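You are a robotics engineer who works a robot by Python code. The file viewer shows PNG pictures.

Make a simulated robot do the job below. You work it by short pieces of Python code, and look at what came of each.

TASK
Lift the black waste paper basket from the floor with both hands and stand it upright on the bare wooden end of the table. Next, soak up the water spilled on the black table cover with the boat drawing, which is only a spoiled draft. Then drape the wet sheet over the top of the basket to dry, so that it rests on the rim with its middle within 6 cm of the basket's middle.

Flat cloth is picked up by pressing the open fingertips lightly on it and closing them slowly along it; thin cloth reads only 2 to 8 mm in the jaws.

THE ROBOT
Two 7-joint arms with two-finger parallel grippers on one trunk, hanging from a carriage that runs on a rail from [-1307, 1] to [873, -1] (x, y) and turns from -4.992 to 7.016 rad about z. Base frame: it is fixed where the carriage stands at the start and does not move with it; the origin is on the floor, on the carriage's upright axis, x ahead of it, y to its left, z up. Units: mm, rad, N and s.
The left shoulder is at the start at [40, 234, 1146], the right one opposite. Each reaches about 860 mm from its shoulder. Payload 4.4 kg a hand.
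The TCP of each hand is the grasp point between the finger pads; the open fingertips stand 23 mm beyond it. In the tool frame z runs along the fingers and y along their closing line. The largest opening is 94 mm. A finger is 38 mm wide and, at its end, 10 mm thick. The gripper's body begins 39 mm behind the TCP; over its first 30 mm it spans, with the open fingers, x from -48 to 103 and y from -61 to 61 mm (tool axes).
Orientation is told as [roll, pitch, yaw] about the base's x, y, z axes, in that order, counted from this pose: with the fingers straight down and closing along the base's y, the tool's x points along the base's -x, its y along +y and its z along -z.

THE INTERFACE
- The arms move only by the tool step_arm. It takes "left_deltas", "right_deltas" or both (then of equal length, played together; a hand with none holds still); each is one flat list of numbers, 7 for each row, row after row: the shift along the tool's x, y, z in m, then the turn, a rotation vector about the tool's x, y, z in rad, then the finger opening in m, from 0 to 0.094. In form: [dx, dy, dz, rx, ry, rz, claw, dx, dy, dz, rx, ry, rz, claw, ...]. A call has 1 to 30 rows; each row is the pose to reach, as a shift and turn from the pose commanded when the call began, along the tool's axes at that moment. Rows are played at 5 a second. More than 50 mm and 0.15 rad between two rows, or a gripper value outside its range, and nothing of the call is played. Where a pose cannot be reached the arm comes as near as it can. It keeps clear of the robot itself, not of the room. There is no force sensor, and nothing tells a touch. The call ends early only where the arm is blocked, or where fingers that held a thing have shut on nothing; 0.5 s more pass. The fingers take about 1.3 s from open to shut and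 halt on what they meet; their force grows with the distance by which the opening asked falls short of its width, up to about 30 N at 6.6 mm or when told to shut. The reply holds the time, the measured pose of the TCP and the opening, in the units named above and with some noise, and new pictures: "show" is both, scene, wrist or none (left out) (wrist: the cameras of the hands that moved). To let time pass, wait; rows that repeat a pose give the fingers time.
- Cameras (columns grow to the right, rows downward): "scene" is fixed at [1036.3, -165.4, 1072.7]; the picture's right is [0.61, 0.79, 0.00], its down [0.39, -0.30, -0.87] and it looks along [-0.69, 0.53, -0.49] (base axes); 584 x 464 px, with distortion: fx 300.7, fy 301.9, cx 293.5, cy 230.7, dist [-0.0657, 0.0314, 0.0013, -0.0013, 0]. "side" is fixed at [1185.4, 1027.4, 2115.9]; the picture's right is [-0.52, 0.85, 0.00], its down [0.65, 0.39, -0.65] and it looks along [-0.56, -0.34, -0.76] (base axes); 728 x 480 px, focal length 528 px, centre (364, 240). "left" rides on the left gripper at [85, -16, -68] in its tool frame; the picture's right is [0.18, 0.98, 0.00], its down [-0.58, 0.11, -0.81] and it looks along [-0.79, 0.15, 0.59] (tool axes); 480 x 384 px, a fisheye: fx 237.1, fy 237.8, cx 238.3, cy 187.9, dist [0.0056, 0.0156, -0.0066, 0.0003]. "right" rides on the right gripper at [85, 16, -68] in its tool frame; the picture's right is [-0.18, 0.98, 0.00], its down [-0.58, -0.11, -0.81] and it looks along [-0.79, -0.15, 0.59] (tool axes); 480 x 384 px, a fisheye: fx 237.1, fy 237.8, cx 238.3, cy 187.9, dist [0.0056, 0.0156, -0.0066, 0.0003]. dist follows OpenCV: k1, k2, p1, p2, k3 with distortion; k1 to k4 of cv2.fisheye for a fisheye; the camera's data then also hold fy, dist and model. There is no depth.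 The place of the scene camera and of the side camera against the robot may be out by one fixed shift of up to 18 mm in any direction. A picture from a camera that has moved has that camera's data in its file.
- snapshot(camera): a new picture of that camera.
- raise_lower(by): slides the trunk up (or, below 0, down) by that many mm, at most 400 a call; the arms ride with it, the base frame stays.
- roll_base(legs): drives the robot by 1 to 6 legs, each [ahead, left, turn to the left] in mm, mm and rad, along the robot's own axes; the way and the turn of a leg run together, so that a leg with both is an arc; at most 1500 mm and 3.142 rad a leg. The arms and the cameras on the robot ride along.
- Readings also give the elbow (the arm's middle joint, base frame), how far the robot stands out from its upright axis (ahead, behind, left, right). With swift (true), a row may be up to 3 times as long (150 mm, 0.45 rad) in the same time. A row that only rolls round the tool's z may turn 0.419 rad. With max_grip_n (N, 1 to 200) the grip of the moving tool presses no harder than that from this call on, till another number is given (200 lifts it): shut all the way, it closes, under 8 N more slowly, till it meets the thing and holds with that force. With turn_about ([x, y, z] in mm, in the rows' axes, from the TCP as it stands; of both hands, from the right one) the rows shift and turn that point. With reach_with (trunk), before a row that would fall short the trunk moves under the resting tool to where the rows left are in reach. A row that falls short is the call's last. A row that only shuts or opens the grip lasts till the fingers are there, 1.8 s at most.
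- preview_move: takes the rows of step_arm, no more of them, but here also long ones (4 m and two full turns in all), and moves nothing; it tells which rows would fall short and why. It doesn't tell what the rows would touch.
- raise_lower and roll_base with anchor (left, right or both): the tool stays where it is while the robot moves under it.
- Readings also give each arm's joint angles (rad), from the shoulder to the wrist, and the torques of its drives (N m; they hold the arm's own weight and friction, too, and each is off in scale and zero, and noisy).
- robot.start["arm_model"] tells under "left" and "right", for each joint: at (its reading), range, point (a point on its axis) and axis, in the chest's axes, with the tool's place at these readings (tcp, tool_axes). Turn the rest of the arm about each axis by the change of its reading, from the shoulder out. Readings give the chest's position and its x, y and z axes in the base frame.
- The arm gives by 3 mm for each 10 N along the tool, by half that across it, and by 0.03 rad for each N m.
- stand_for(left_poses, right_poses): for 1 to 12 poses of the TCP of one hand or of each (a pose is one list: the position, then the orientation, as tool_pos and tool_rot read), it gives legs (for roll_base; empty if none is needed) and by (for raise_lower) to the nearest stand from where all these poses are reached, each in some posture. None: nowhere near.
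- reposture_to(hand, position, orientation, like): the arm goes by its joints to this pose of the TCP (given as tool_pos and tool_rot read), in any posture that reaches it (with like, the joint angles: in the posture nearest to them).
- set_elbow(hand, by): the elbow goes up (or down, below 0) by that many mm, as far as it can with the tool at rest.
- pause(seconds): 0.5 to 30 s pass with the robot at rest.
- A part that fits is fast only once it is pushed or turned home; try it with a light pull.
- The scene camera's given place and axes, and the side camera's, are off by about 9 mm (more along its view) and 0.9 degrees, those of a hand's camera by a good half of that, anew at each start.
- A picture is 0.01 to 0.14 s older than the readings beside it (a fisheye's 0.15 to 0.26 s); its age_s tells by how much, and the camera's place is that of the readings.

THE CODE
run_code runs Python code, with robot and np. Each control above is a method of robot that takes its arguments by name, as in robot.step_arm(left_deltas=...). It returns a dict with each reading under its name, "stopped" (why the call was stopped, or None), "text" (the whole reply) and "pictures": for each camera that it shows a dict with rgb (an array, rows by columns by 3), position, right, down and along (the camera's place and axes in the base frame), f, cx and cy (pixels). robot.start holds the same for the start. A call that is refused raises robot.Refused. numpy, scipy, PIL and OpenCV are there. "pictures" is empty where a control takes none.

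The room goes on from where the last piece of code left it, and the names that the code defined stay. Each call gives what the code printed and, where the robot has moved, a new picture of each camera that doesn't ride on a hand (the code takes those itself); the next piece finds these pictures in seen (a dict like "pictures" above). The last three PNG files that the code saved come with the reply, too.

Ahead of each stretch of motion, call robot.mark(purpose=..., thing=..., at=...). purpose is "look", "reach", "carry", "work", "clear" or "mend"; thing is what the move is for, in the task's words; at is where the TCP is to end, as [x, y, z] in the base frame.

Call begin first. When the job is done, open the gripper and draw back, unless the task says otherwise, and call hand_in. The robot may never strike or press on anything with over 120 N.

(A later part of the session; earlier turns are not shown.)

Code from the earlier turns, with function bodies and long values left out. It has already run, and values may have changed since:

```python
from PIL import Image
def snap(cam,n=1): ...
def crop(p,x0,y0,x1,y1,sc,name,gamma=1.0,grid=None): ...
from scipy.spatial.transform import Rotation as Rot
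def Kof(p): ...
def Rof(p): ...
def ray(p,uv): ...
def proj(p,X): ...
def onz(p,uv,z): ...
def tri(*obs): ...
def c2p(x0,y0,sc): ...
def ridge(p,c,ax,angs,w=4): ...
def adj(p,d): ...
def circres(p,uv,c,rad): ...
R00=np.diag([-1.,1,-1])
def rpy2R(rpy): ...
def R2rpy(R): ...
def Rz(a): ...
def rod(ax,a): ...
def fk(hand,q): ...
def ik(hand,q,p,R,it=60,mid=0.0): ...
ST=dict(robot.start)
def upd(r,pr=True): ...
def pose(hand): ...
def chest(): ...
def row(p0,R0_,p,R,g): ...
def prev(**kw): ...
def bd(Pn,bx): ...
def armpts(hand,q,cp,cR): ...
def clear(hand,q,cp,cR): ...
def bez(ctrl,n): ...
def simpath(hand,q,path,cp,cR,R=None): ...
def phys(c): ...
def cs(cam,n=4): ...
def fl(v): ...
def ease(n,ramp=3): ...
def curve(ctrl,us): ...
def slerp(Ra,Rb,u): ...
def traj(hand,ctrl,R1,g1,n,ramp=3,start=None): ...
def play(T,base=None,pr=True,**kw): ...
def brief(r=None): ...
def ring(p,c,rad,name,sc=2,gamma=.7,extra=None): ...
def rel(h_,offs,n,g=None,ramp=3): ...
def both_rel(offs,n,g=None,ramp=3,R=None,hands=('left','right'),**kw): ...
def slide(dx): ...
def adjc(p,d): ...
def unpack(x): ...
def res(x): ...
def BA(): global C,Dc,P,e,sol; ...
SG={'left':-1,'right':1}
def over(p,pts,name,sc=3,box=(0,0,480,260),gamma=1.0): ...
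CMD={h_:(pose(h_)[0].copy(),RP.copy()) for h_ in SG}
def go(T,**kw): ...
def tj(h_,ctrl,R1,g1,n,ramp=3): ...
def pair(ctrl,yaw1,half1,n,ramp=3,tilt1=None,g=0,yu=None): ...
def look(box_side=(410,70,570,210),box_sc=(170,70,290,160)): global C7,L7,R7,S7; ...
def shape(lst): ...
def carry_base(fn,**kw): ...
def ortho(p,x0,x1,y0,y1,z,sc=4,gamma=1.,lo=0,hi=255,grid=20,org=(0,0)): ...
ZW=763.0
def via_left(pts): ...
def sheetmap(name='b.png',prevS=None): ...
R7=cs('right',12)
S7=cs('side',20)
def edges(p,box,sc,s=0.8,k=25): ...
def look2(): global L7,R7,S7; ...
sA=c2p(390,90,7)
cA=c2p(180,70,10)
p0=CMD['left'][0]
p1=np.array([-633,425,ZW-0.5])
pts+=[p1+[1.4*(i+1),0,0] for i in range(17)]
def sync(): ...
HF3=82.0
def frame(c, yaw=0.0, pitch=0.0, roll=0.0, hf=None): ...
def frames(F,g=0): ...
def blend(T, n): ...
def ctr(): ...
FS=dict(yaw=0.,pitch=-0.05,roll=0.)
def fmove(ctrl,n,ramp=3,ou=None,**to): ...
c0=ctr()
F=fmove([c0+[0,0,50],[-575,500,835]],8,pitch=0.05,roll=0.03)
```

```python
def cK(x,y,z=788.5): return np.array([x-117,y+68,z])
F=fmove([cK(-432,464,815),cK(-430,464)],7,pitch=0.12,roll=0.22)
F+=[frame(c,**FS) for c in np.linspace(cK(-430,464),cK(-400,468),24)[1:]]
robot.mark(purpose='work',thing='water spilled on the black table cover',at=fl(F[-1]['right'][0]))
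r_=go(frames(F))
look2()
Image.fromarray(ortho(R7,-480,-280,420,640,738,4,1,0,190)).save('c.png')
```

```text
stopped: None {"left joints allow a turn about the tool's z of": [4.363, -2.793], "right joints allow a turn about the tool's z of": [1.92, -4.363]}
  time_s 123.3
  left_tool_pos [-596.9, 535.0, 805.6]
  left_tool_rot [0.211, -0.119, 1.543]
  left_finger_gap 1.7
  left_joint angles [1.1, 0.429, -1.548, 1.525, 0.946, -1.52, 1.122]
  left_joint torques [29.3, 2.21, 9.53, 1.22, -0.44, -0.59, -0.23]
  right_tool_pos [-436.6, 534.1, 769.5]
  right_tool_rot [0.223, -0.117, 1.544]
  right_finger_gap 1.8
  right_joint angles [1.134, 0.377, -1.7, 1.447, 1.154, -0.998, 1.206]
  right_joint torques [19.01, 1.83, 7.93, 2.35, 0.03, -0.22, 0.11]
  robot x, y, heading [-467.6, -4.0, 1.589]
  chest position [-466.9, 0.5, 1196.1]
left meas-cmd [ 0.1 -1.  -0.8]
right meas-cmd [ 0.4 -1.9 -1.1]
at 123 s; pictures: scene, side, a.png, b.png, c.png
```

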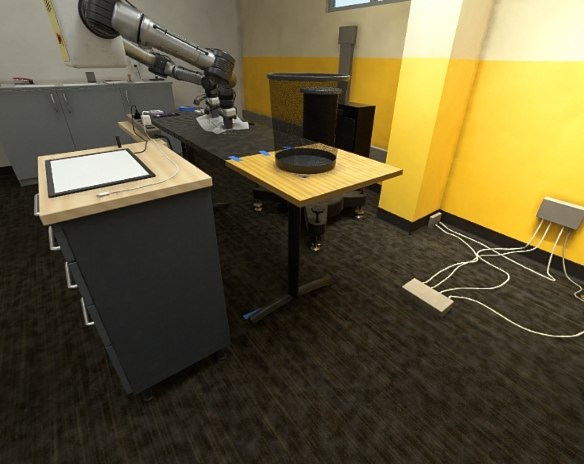

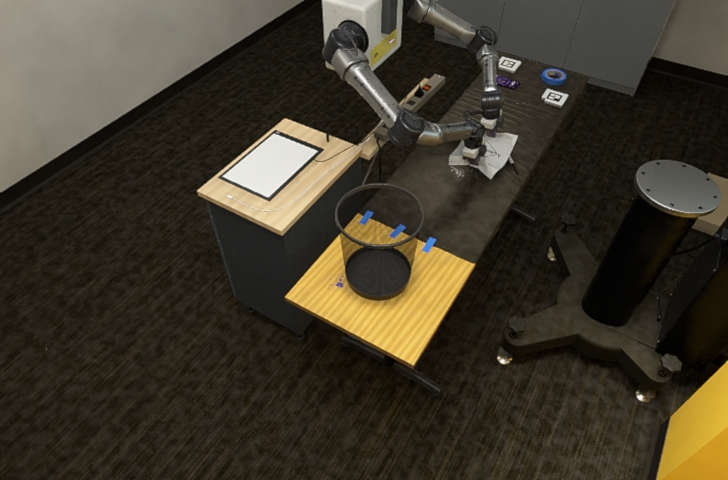

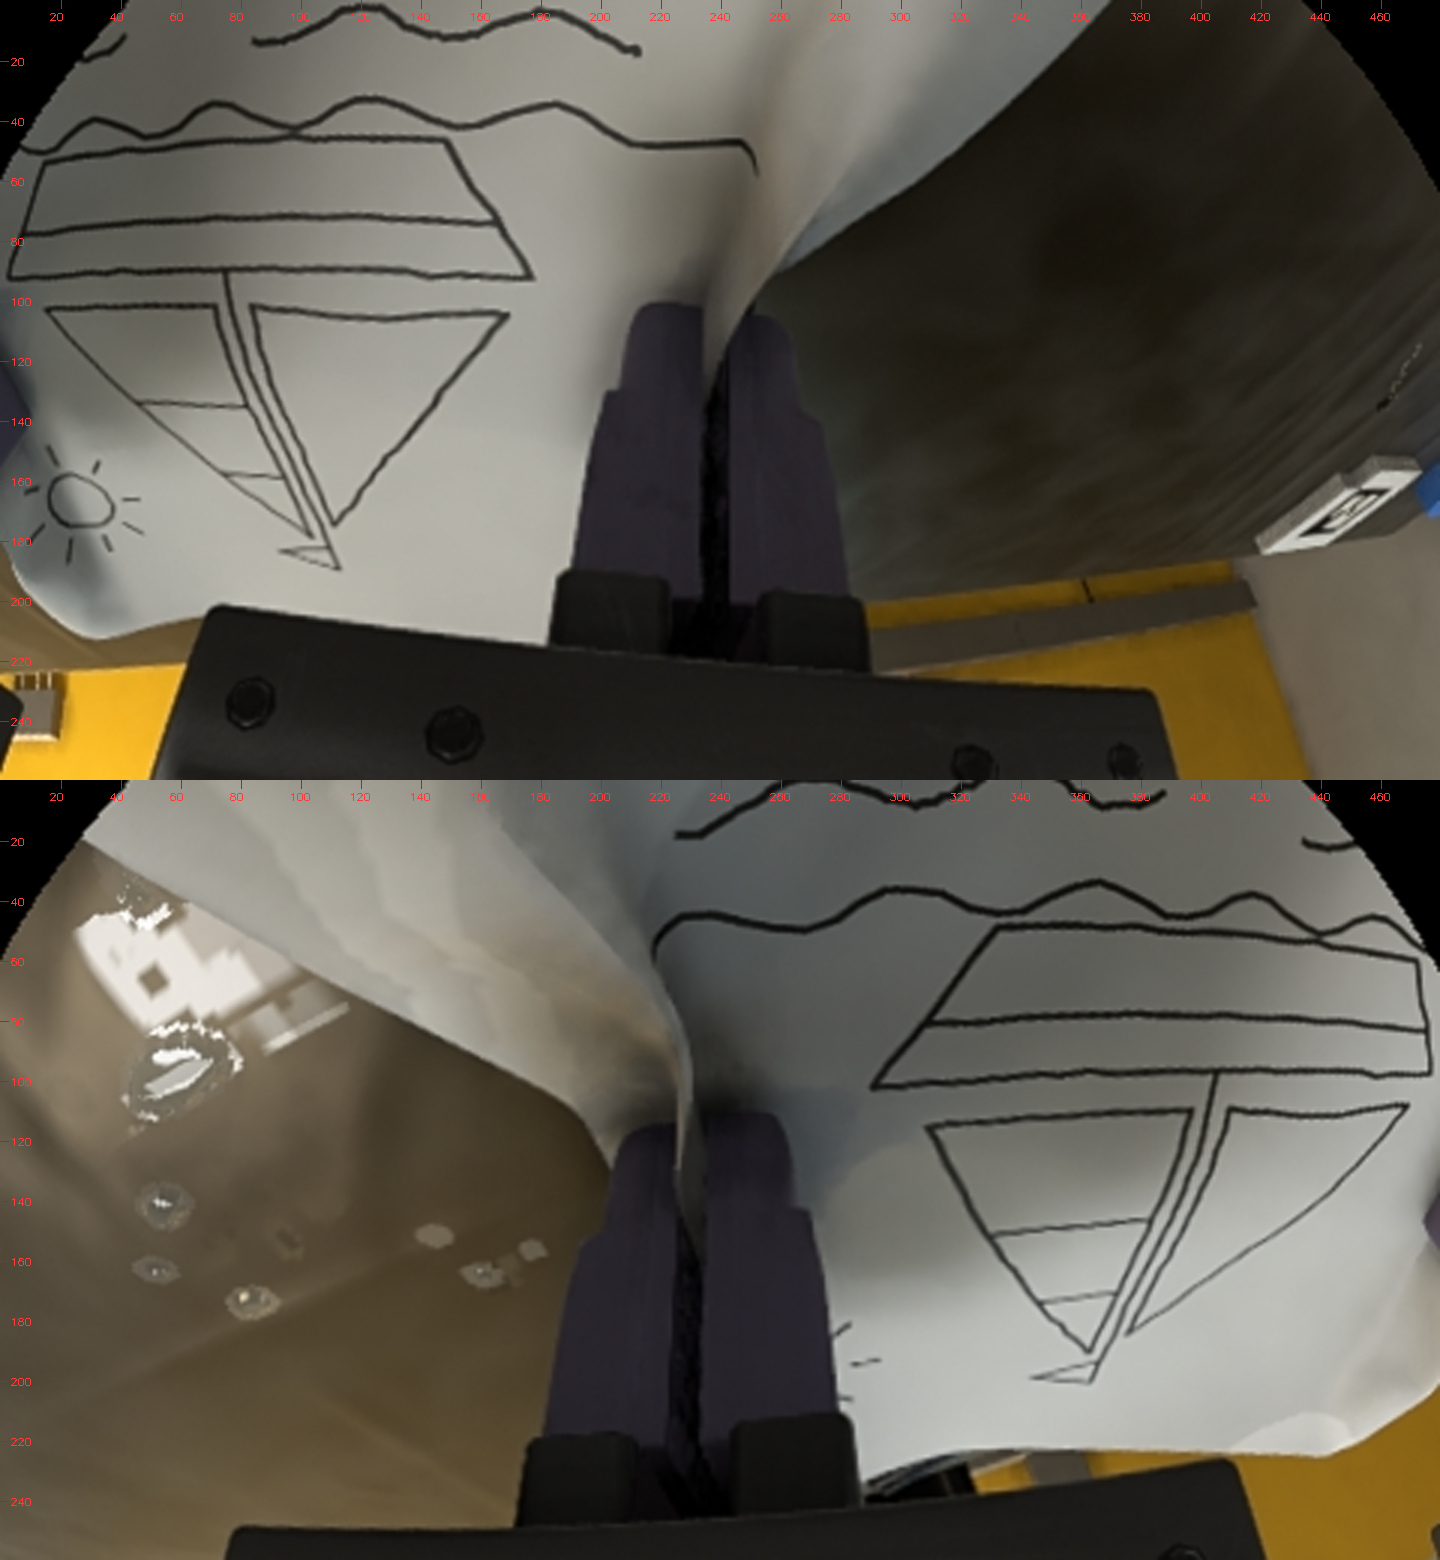

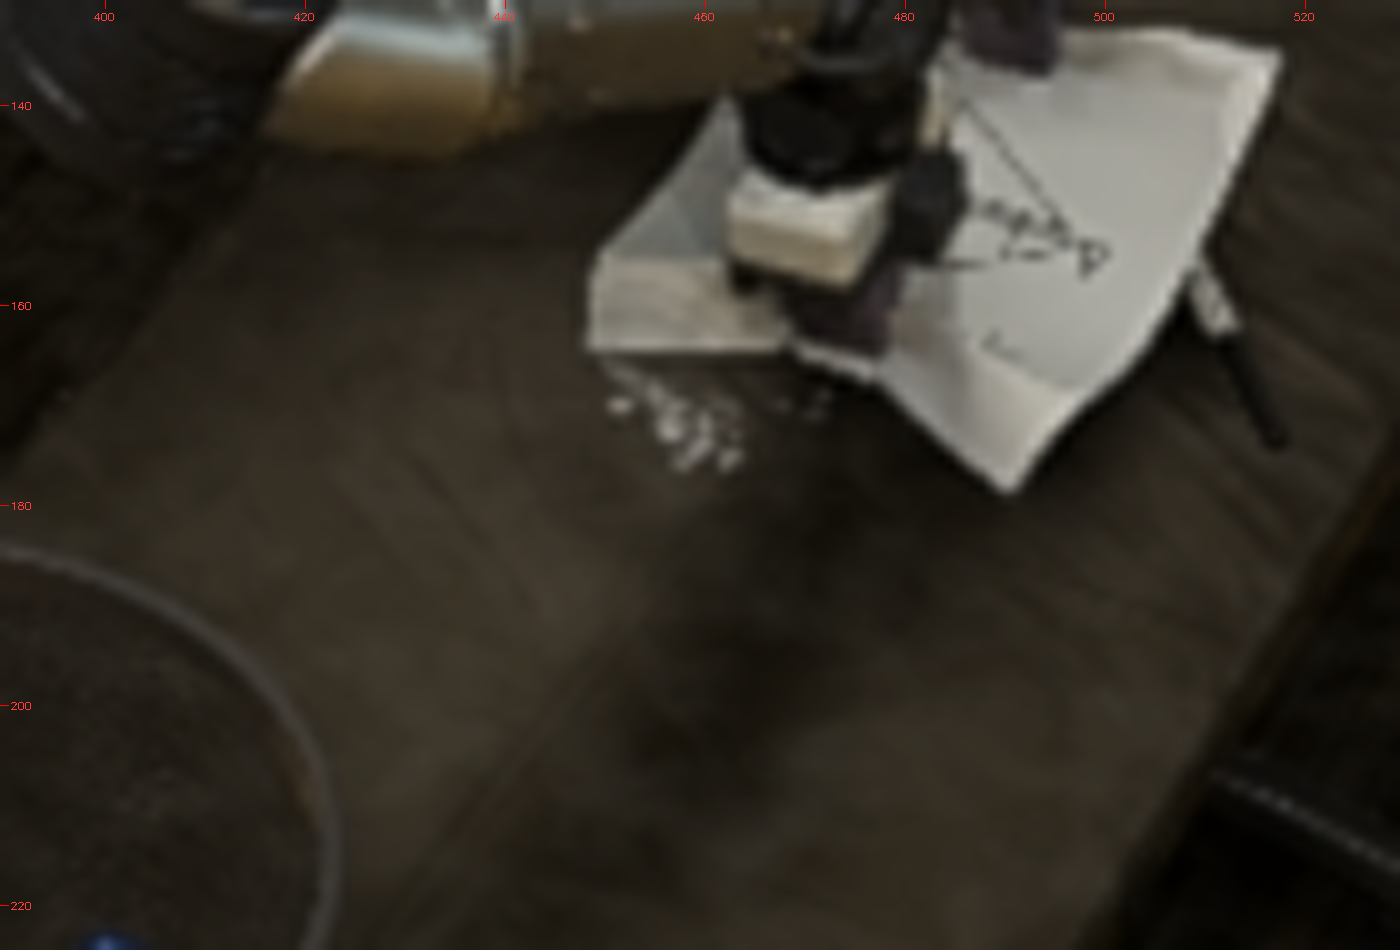

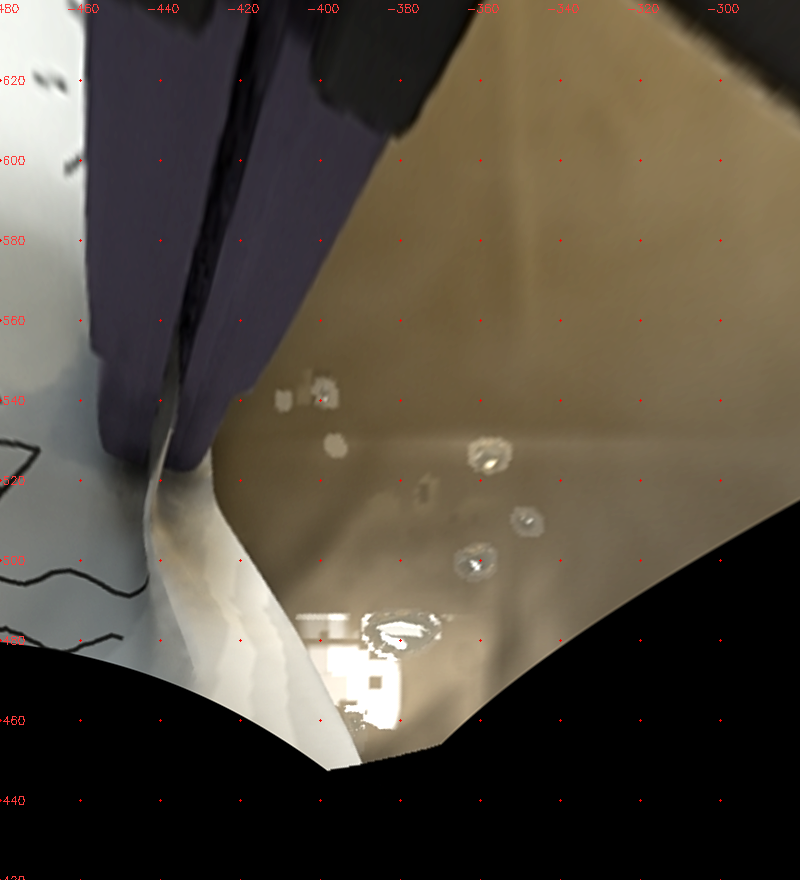

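```python
F=fmove([cK(-379,474)],12,ramp=2)
robot.mark(purpose='work',thing='water spilled on the black table cover',at=fl(F[-1]['right'][0]))
r_=go(frames(F),pr=False); print(r_['stopped'])
Ra=cs('right',2)
r_=upd(robot.pause(seconds=4),False); print(ST['time_s'])
look2()
Image.fromarray(np.hstack([ortho(q,-440,-320,430,560,738,6,1,0,220) for q in (Ra,R7)])).save('c.png')
```

```text
left meas-cmd [ 0.2 -0.8 -1.2]
right meas-cmd [-0.  -1.7 -0.1]
None
130.1
at 130 s; pictures: scene, side, a.png, b.png, c.png
```

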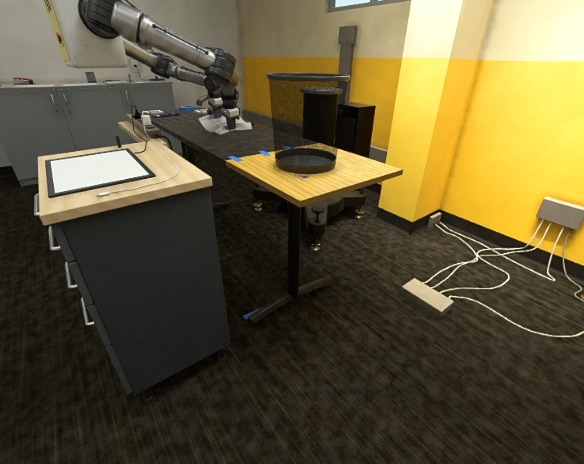

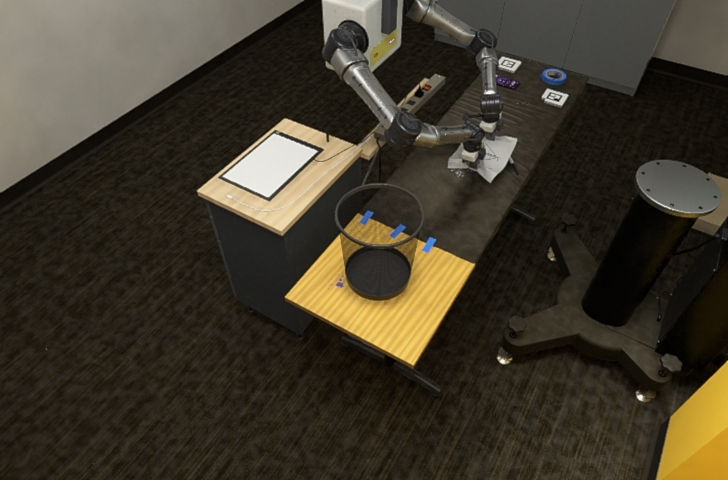

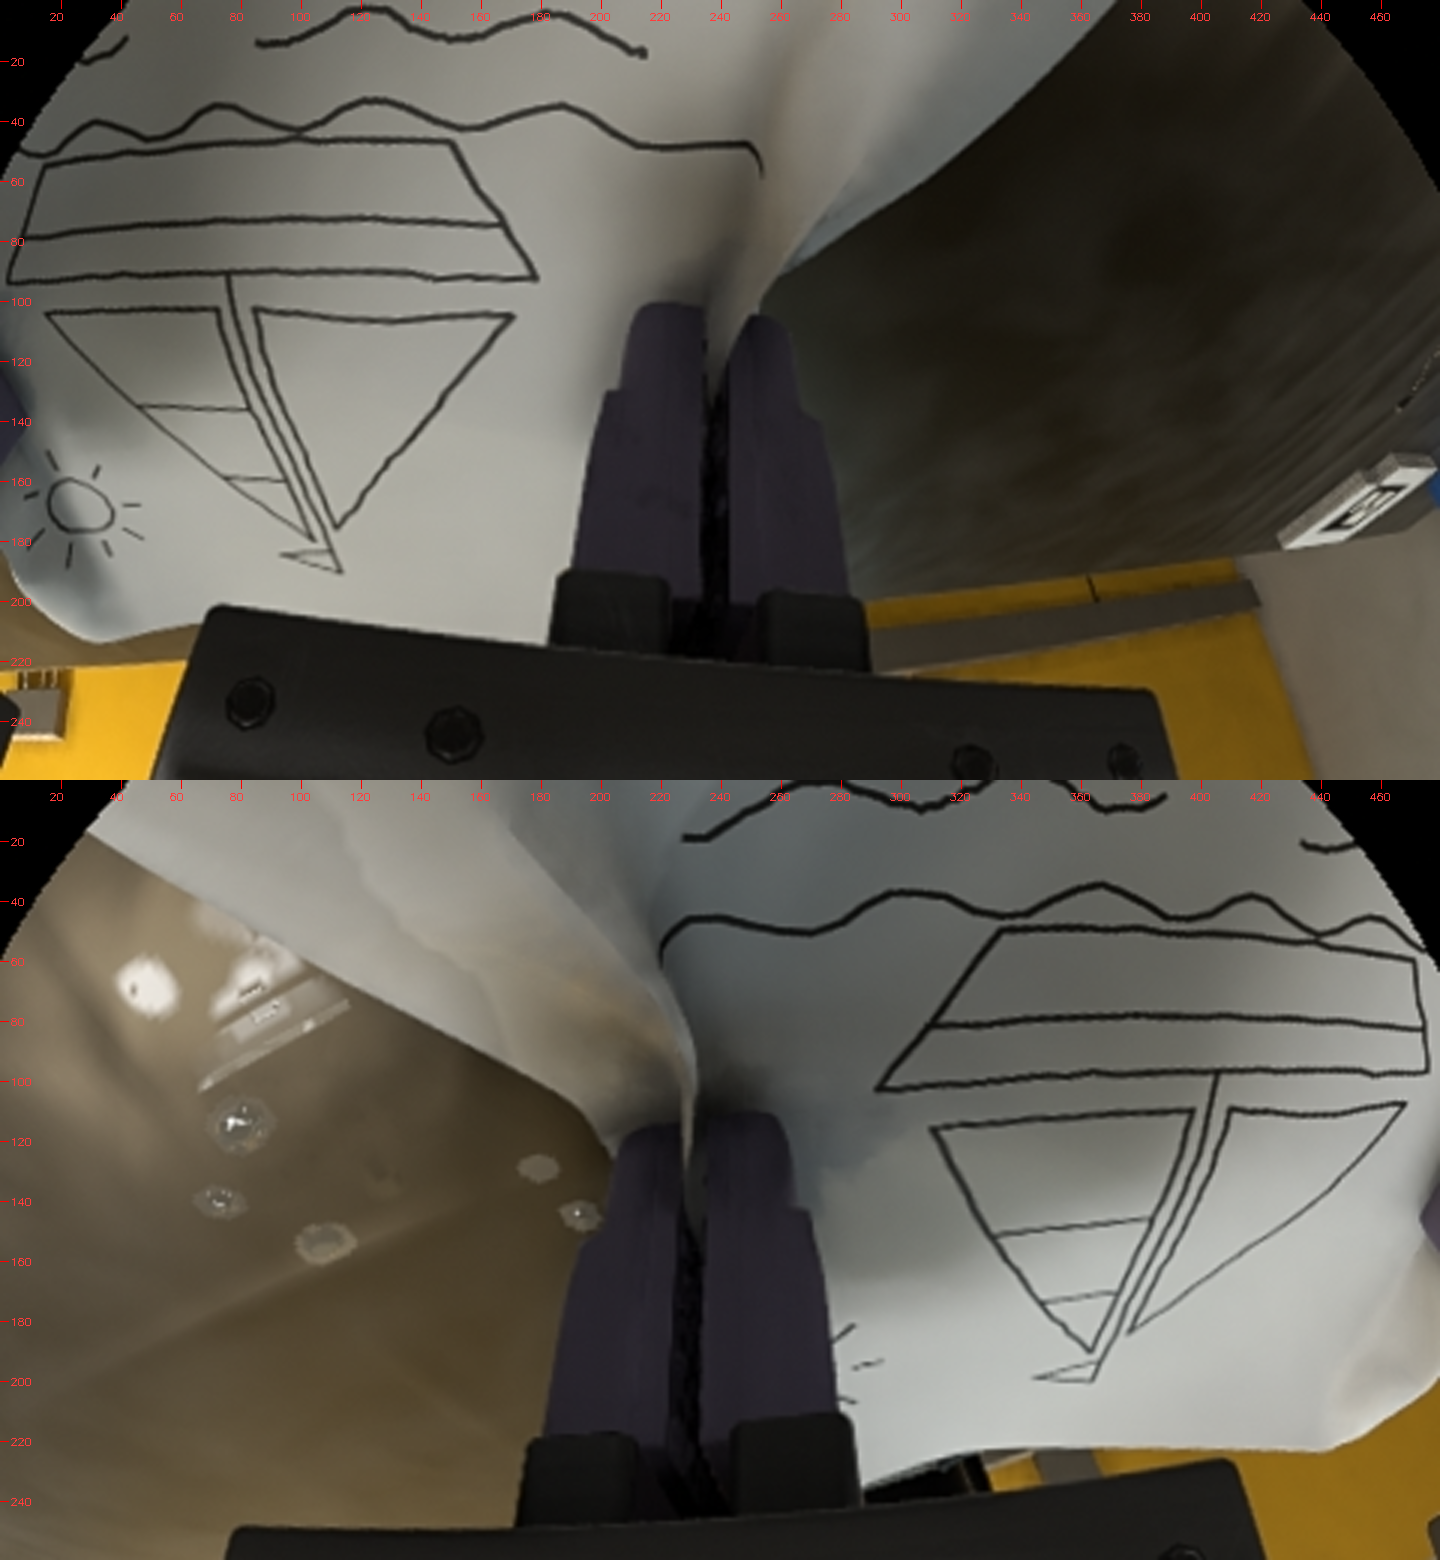

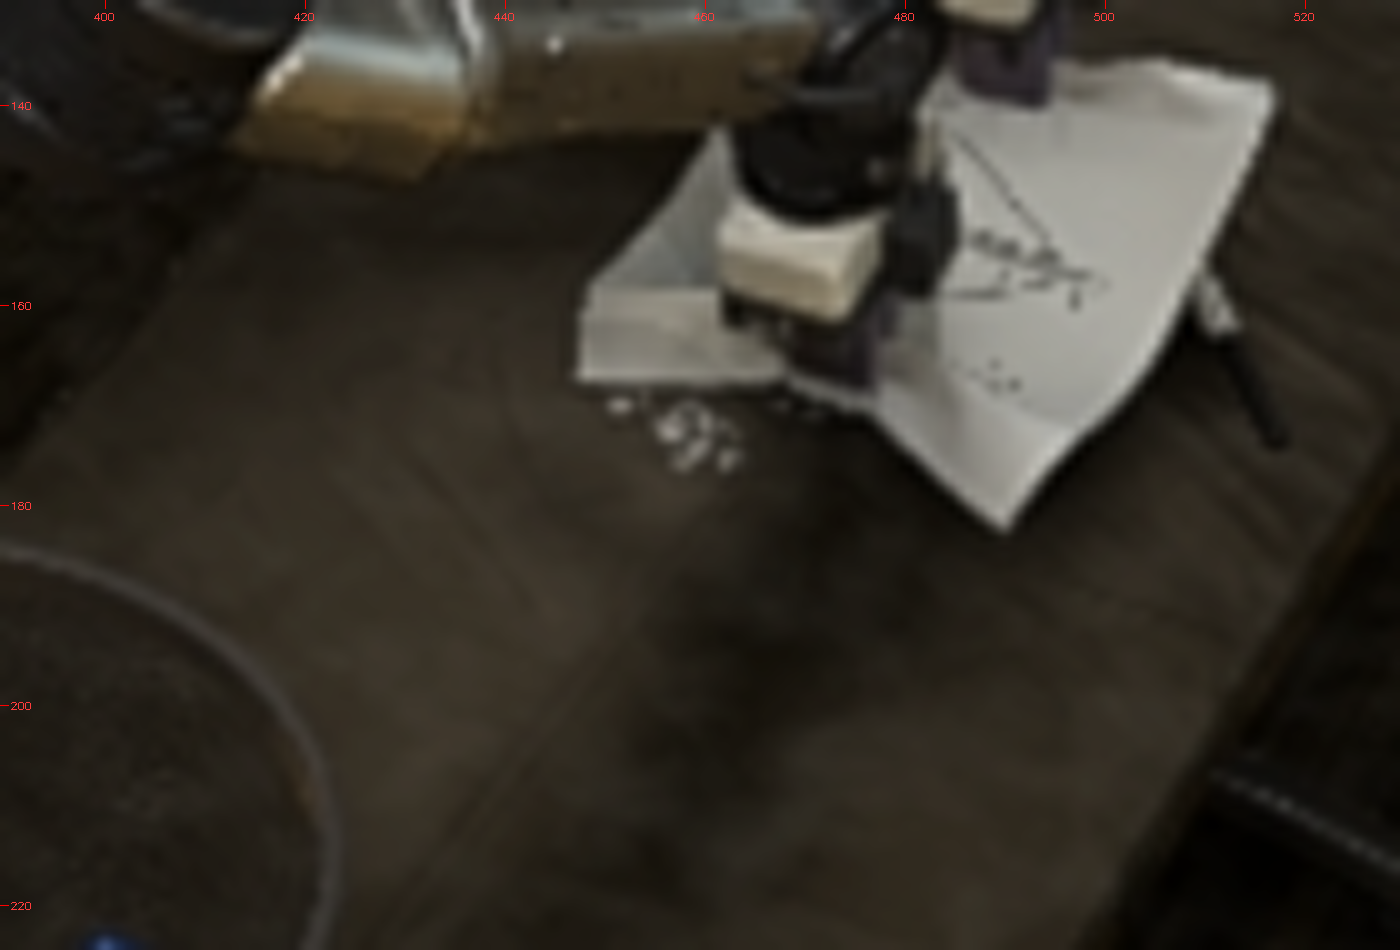

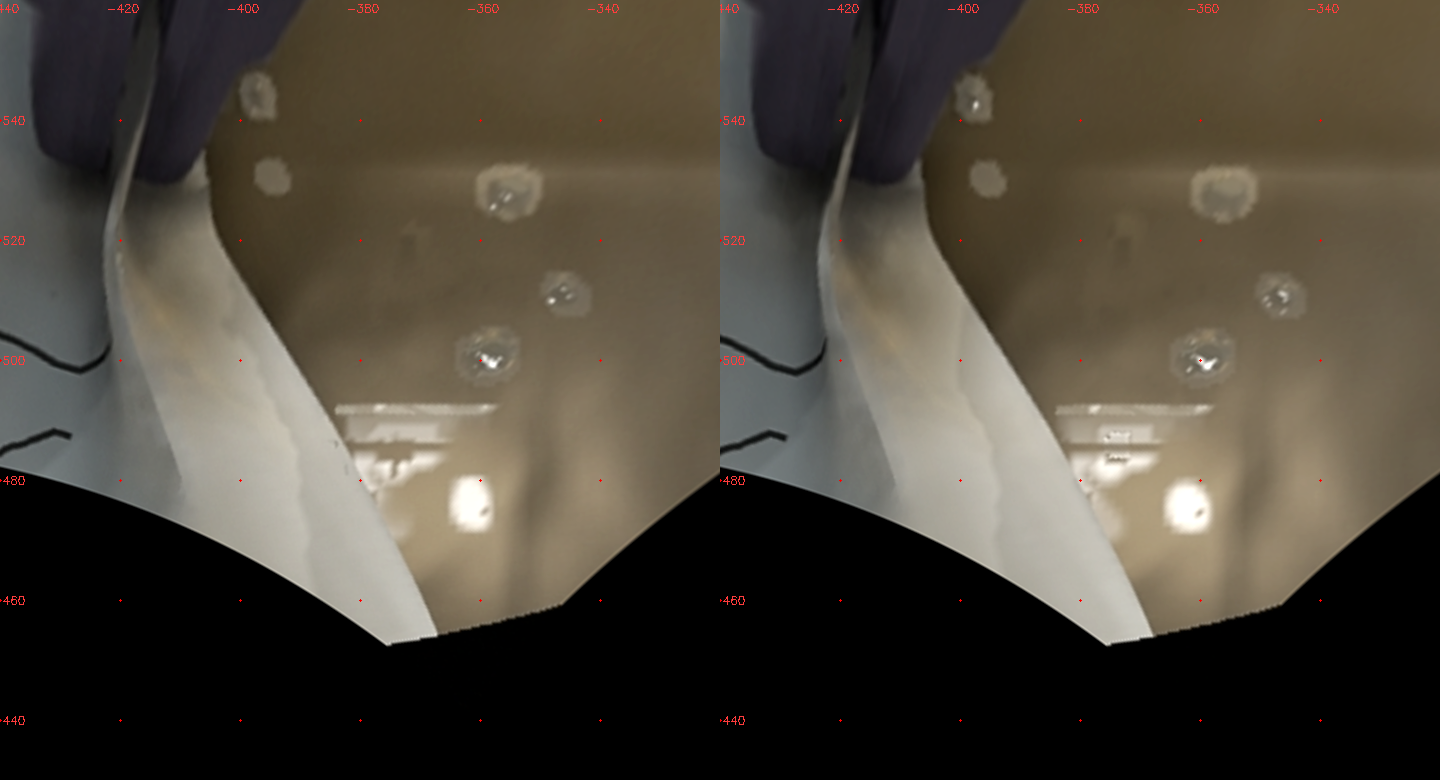

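```python
F=fmove([cK(-352,477),cK(-340,490),cK(-338,514)],30,ramp=2)
robot.mark(purpose='work',thing='water spilled on the black table cover',at=fl(F[-1]['right'][0]))
r_=go(frames(F),pr=False); print(r_['stopped'])
Ra=cs('right',2)
F=fmove([cK(-345,528),cK(-385,533),cK(-416,537)],26,ramp=8)
robot.mark(purpose='work',thing='water spilled on the black table cover',at=fl(F[-1]['right'][0]))
r_=go(frames(F))
look2()
Image.fromarray(np.hstack([ortho(q,-450,-300,440,600,738,5,1,0,220) for q in (Ra,R7)])).save('c.png')
```

```text
left meas-cmd [-0.4 -3.  -1.6]
right meas-cmd [ 0.1 -1.2 -1.2]
None
stopped: None {"left joints allow a turn about the tool's z of": [4.014, -2.967], "right joints allow a turn about the tool's z of": [2.094, -3.84]}
  time_s 142.0
  left_tool_pos [-613.3, 604.3, 805.1]
  left_tool_rot [0.211, -0.117, 1.543]
  left_finger_gap 1.7
  left_joint angles [1.133, 0.349, -1.508, 1.236, 0.979, -1.445, 0.92]
  left_joint torques [30.57, 2.65, 8.46, 1.17, -0.6, -0.35, -0.26]
  right_tool_pos [-453.5, 603.2, 770.2]
  right_tool_rot [0.223, -0.117, 1.544]
  right_finger_gap 1.8
  right_joint angles [1.157, 0.227, -1.663, 1.1, 1.312, -0.981, 0.958]
  right_joint torques [21.46, 0.22, 7.49, 1.56, 0.01, -0.04, 0.12]
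  robot x, y, heading [-467.6, -4.0, 1.589]
  chest position [-467.4, 0.7, 1195.3]
left meas-cmd [-0.3 -0.7 -1.3]
right meas-cmd [-0.5 -1.8 -0.4]
at 142 s; pictures: scene, side, a.png, b.png, c.png
```

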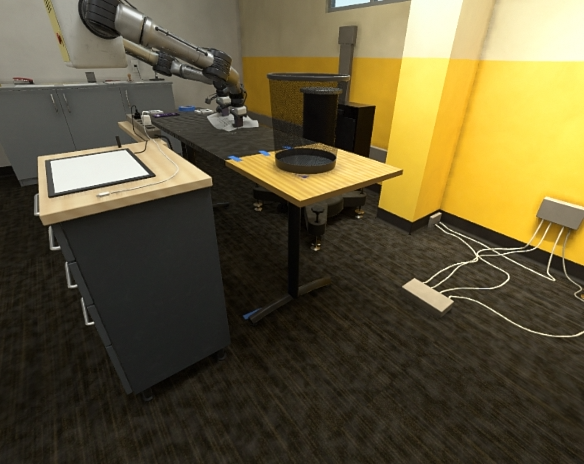

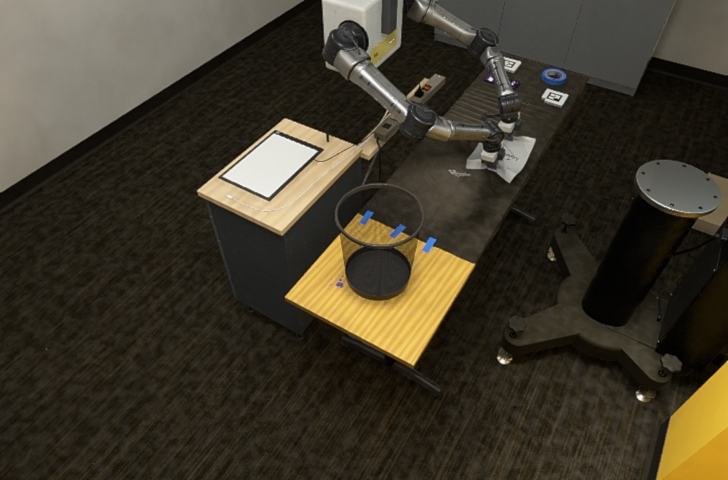

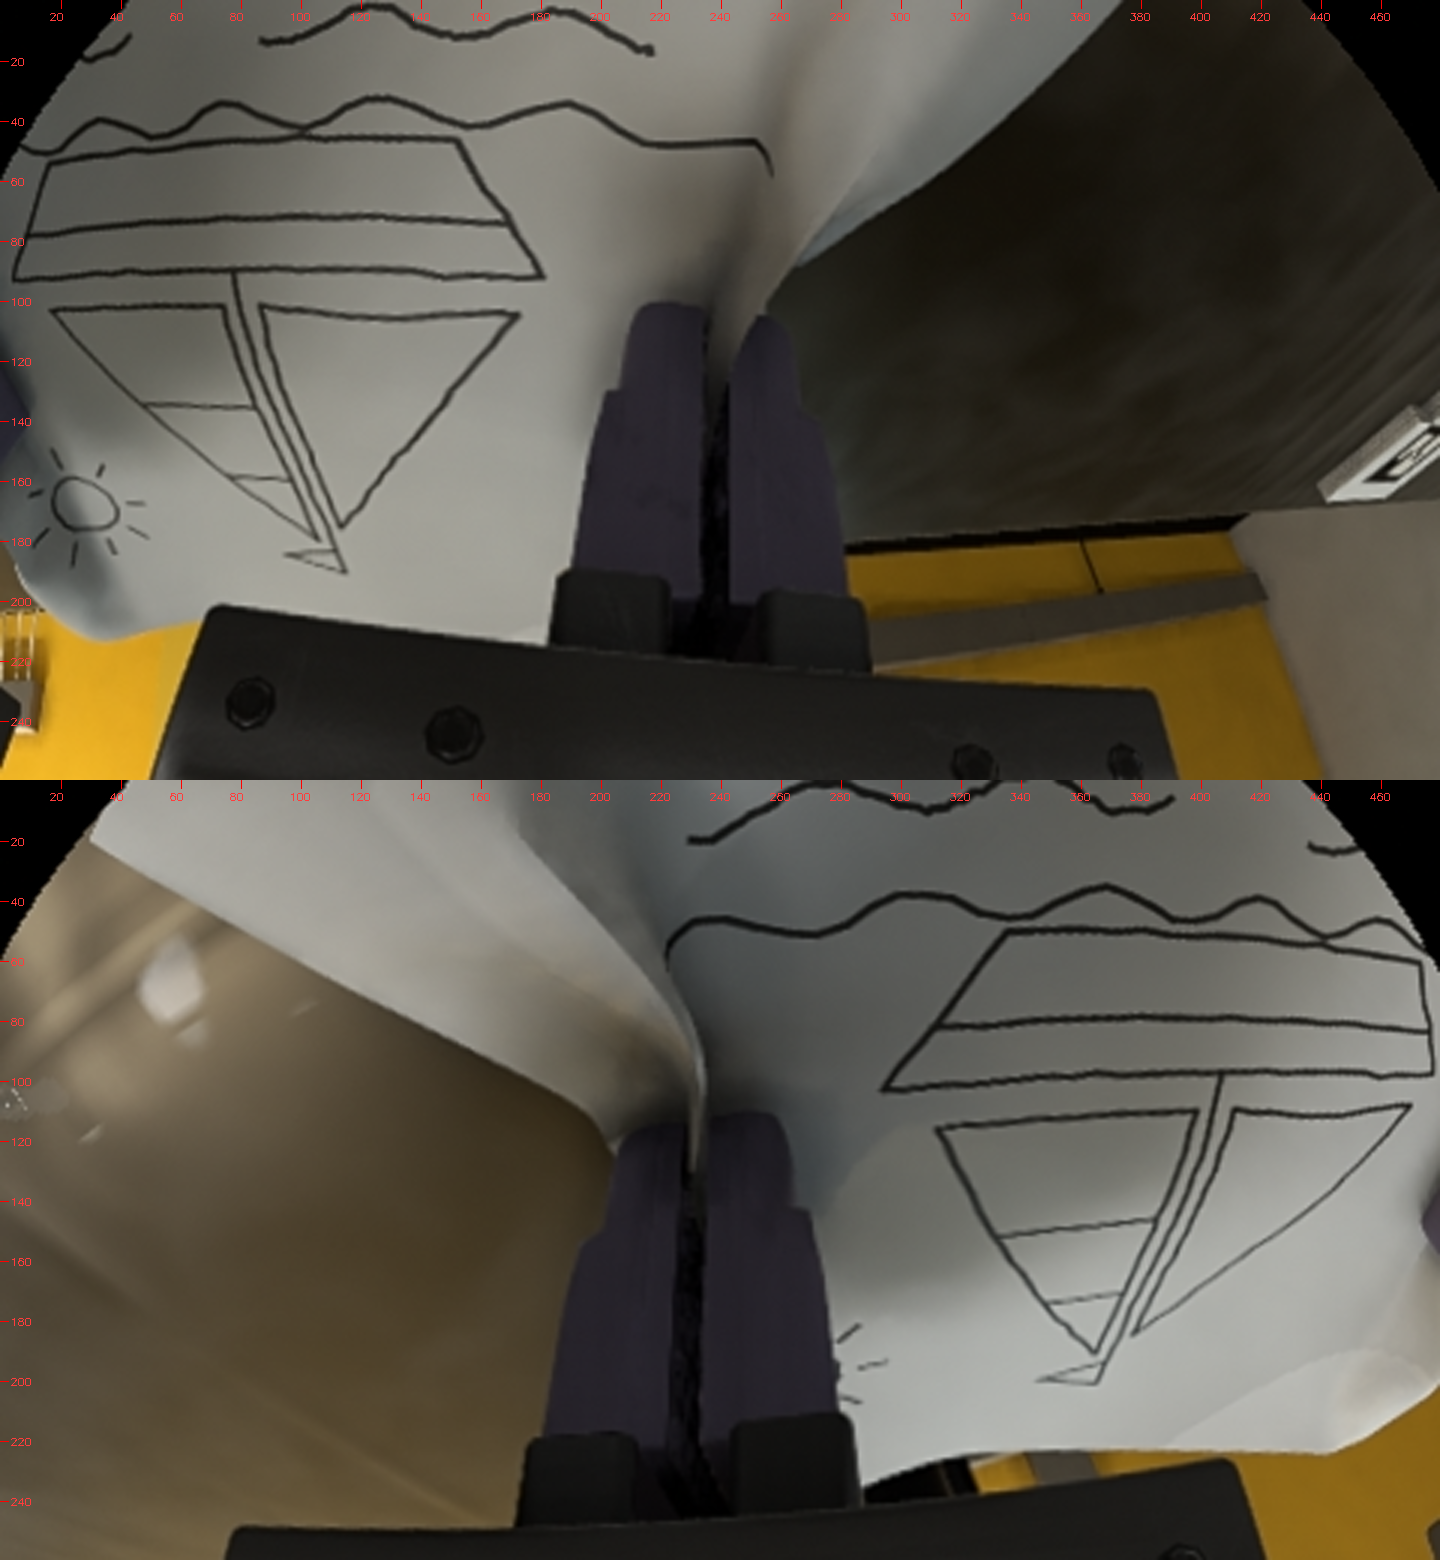

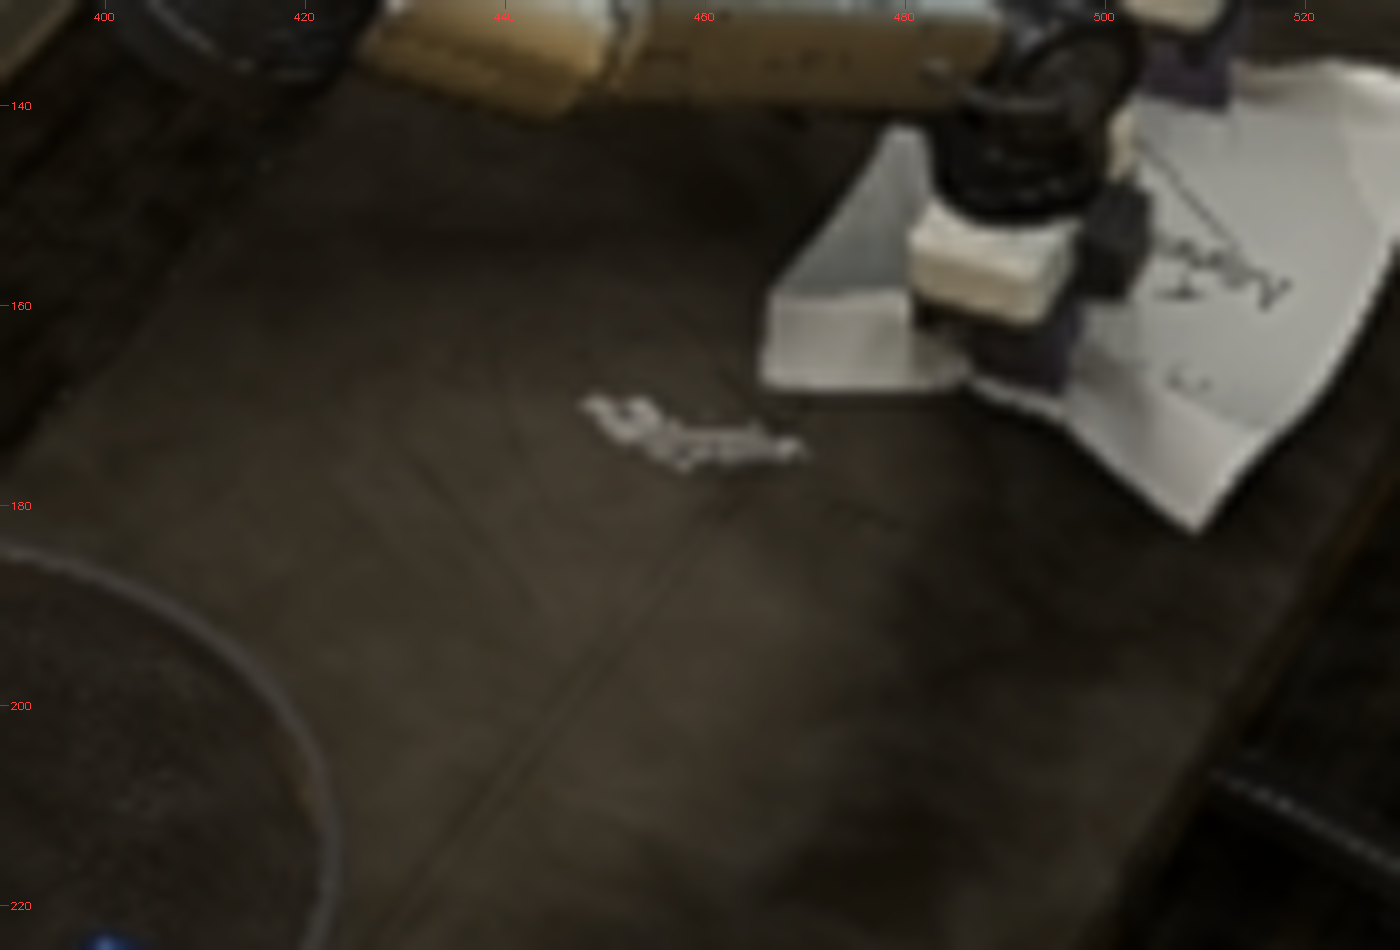

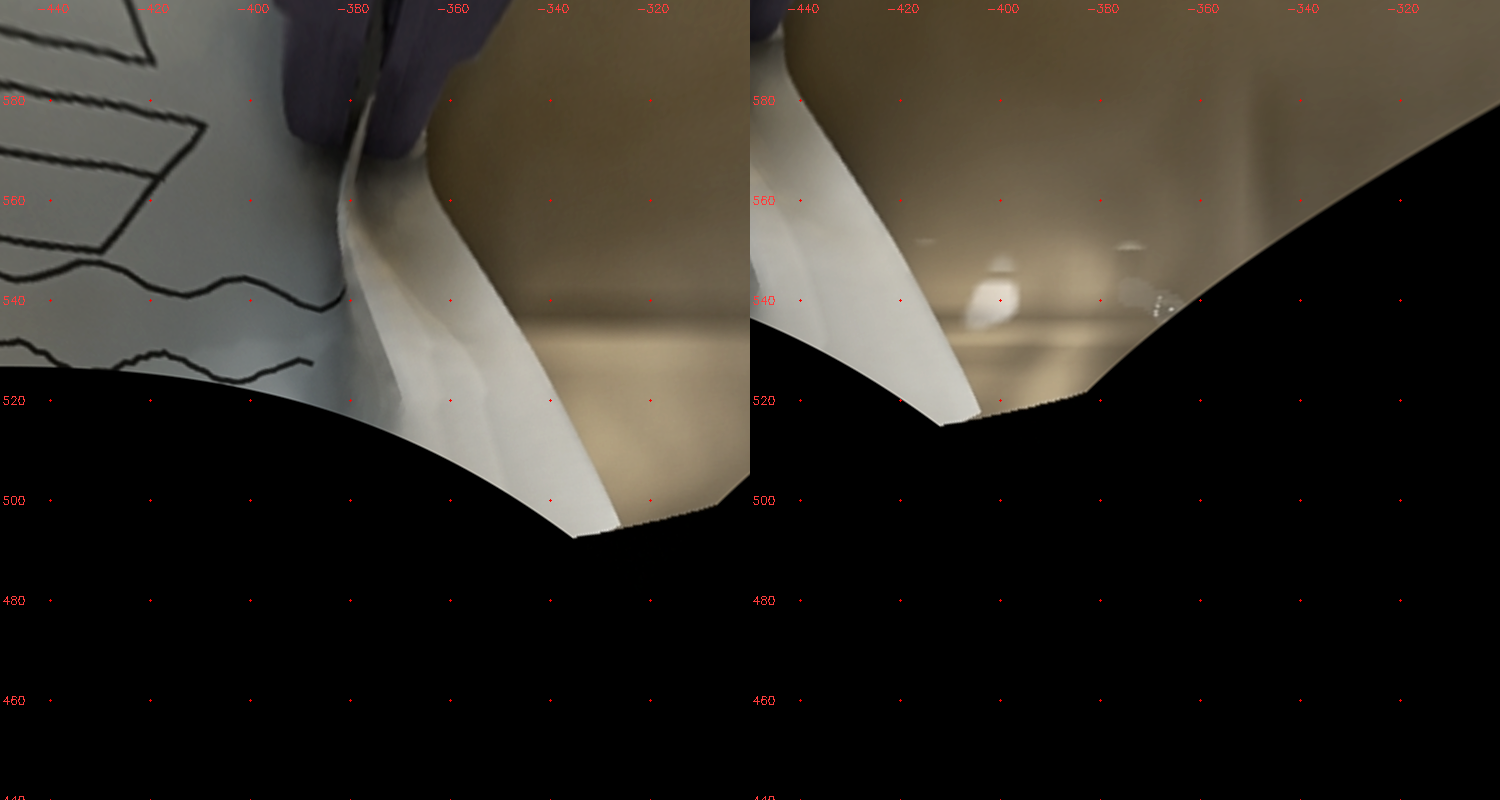

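```python
sB=c2p(390,130,10); print(onz(S7,[sB(590,403),sB(690,460),sB(800,447)],738))
c0=ctr()
F=fmove([c0+[0,-5,45],[-350,480,825],[-338,468,800],[-338,468,765.0]],11,ramp=4,ou=lambda u:min(1,max(0,(u-.12)/.7)),pitch=-0.04,roll=0.0)
F+=[frame(c,**FS) for c in np.linspace([-338,468,765.0],[-338,388,765.0],20)[1:]]
robot.mark(purpose='work',thing='water spilled on the black table cover',at=fl(F[-1]['left'][0]))
r_=go(frames(F))
look2()
```

```text
[[-357.218  464.865  738.   ]
 [-346.613  513.227  738.   ]
 [-376.43   547.061  738.   ]]
stopped: None {"left joints allow a turn about the tool's z of": [4.712, -2.269], "right joints allow a turn about the tool's z of": [1.92, -4.538]}
  time_s 148.4
  left_tool_pos [-419.1, 386.3, 765.5]
  left_tool_rot [-0.008, 0.041, 1.568]
  left_finger_gap 1.7
  left_joint angles [0.901, 0.168, -1.548, 1.627, 0.948, -1.517, 1.447]
  left_joint torques [22.76, -1.4, 7.77, 3.75, -0.27, -0.43, -0.25]
  right_tool_pos [-254.5, 385.8, 764.5]
  right_tool_rot [0.008, 0.036, 1.572]
  right_finger_gap 1.8
  right_joint angles [1.138, 0.84, -1.861, 1.974, 1.061, -1.159, 1.3]
  right_joint torques [12.9, 6.2, 5.68, 2.96, 0.25, -0.63, 0.11]
  robot x, y, heading [-467.6, -4.0, 1.589]
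  chest position [-467.3, 1.1, 1194.8]
left meas-cmd [ 0.9 -1.7  0.5]
right meas-cmd [ 1.5 -2.2 -0.5]
at 148 s; pictures: scene, side, a.png, b.png
```

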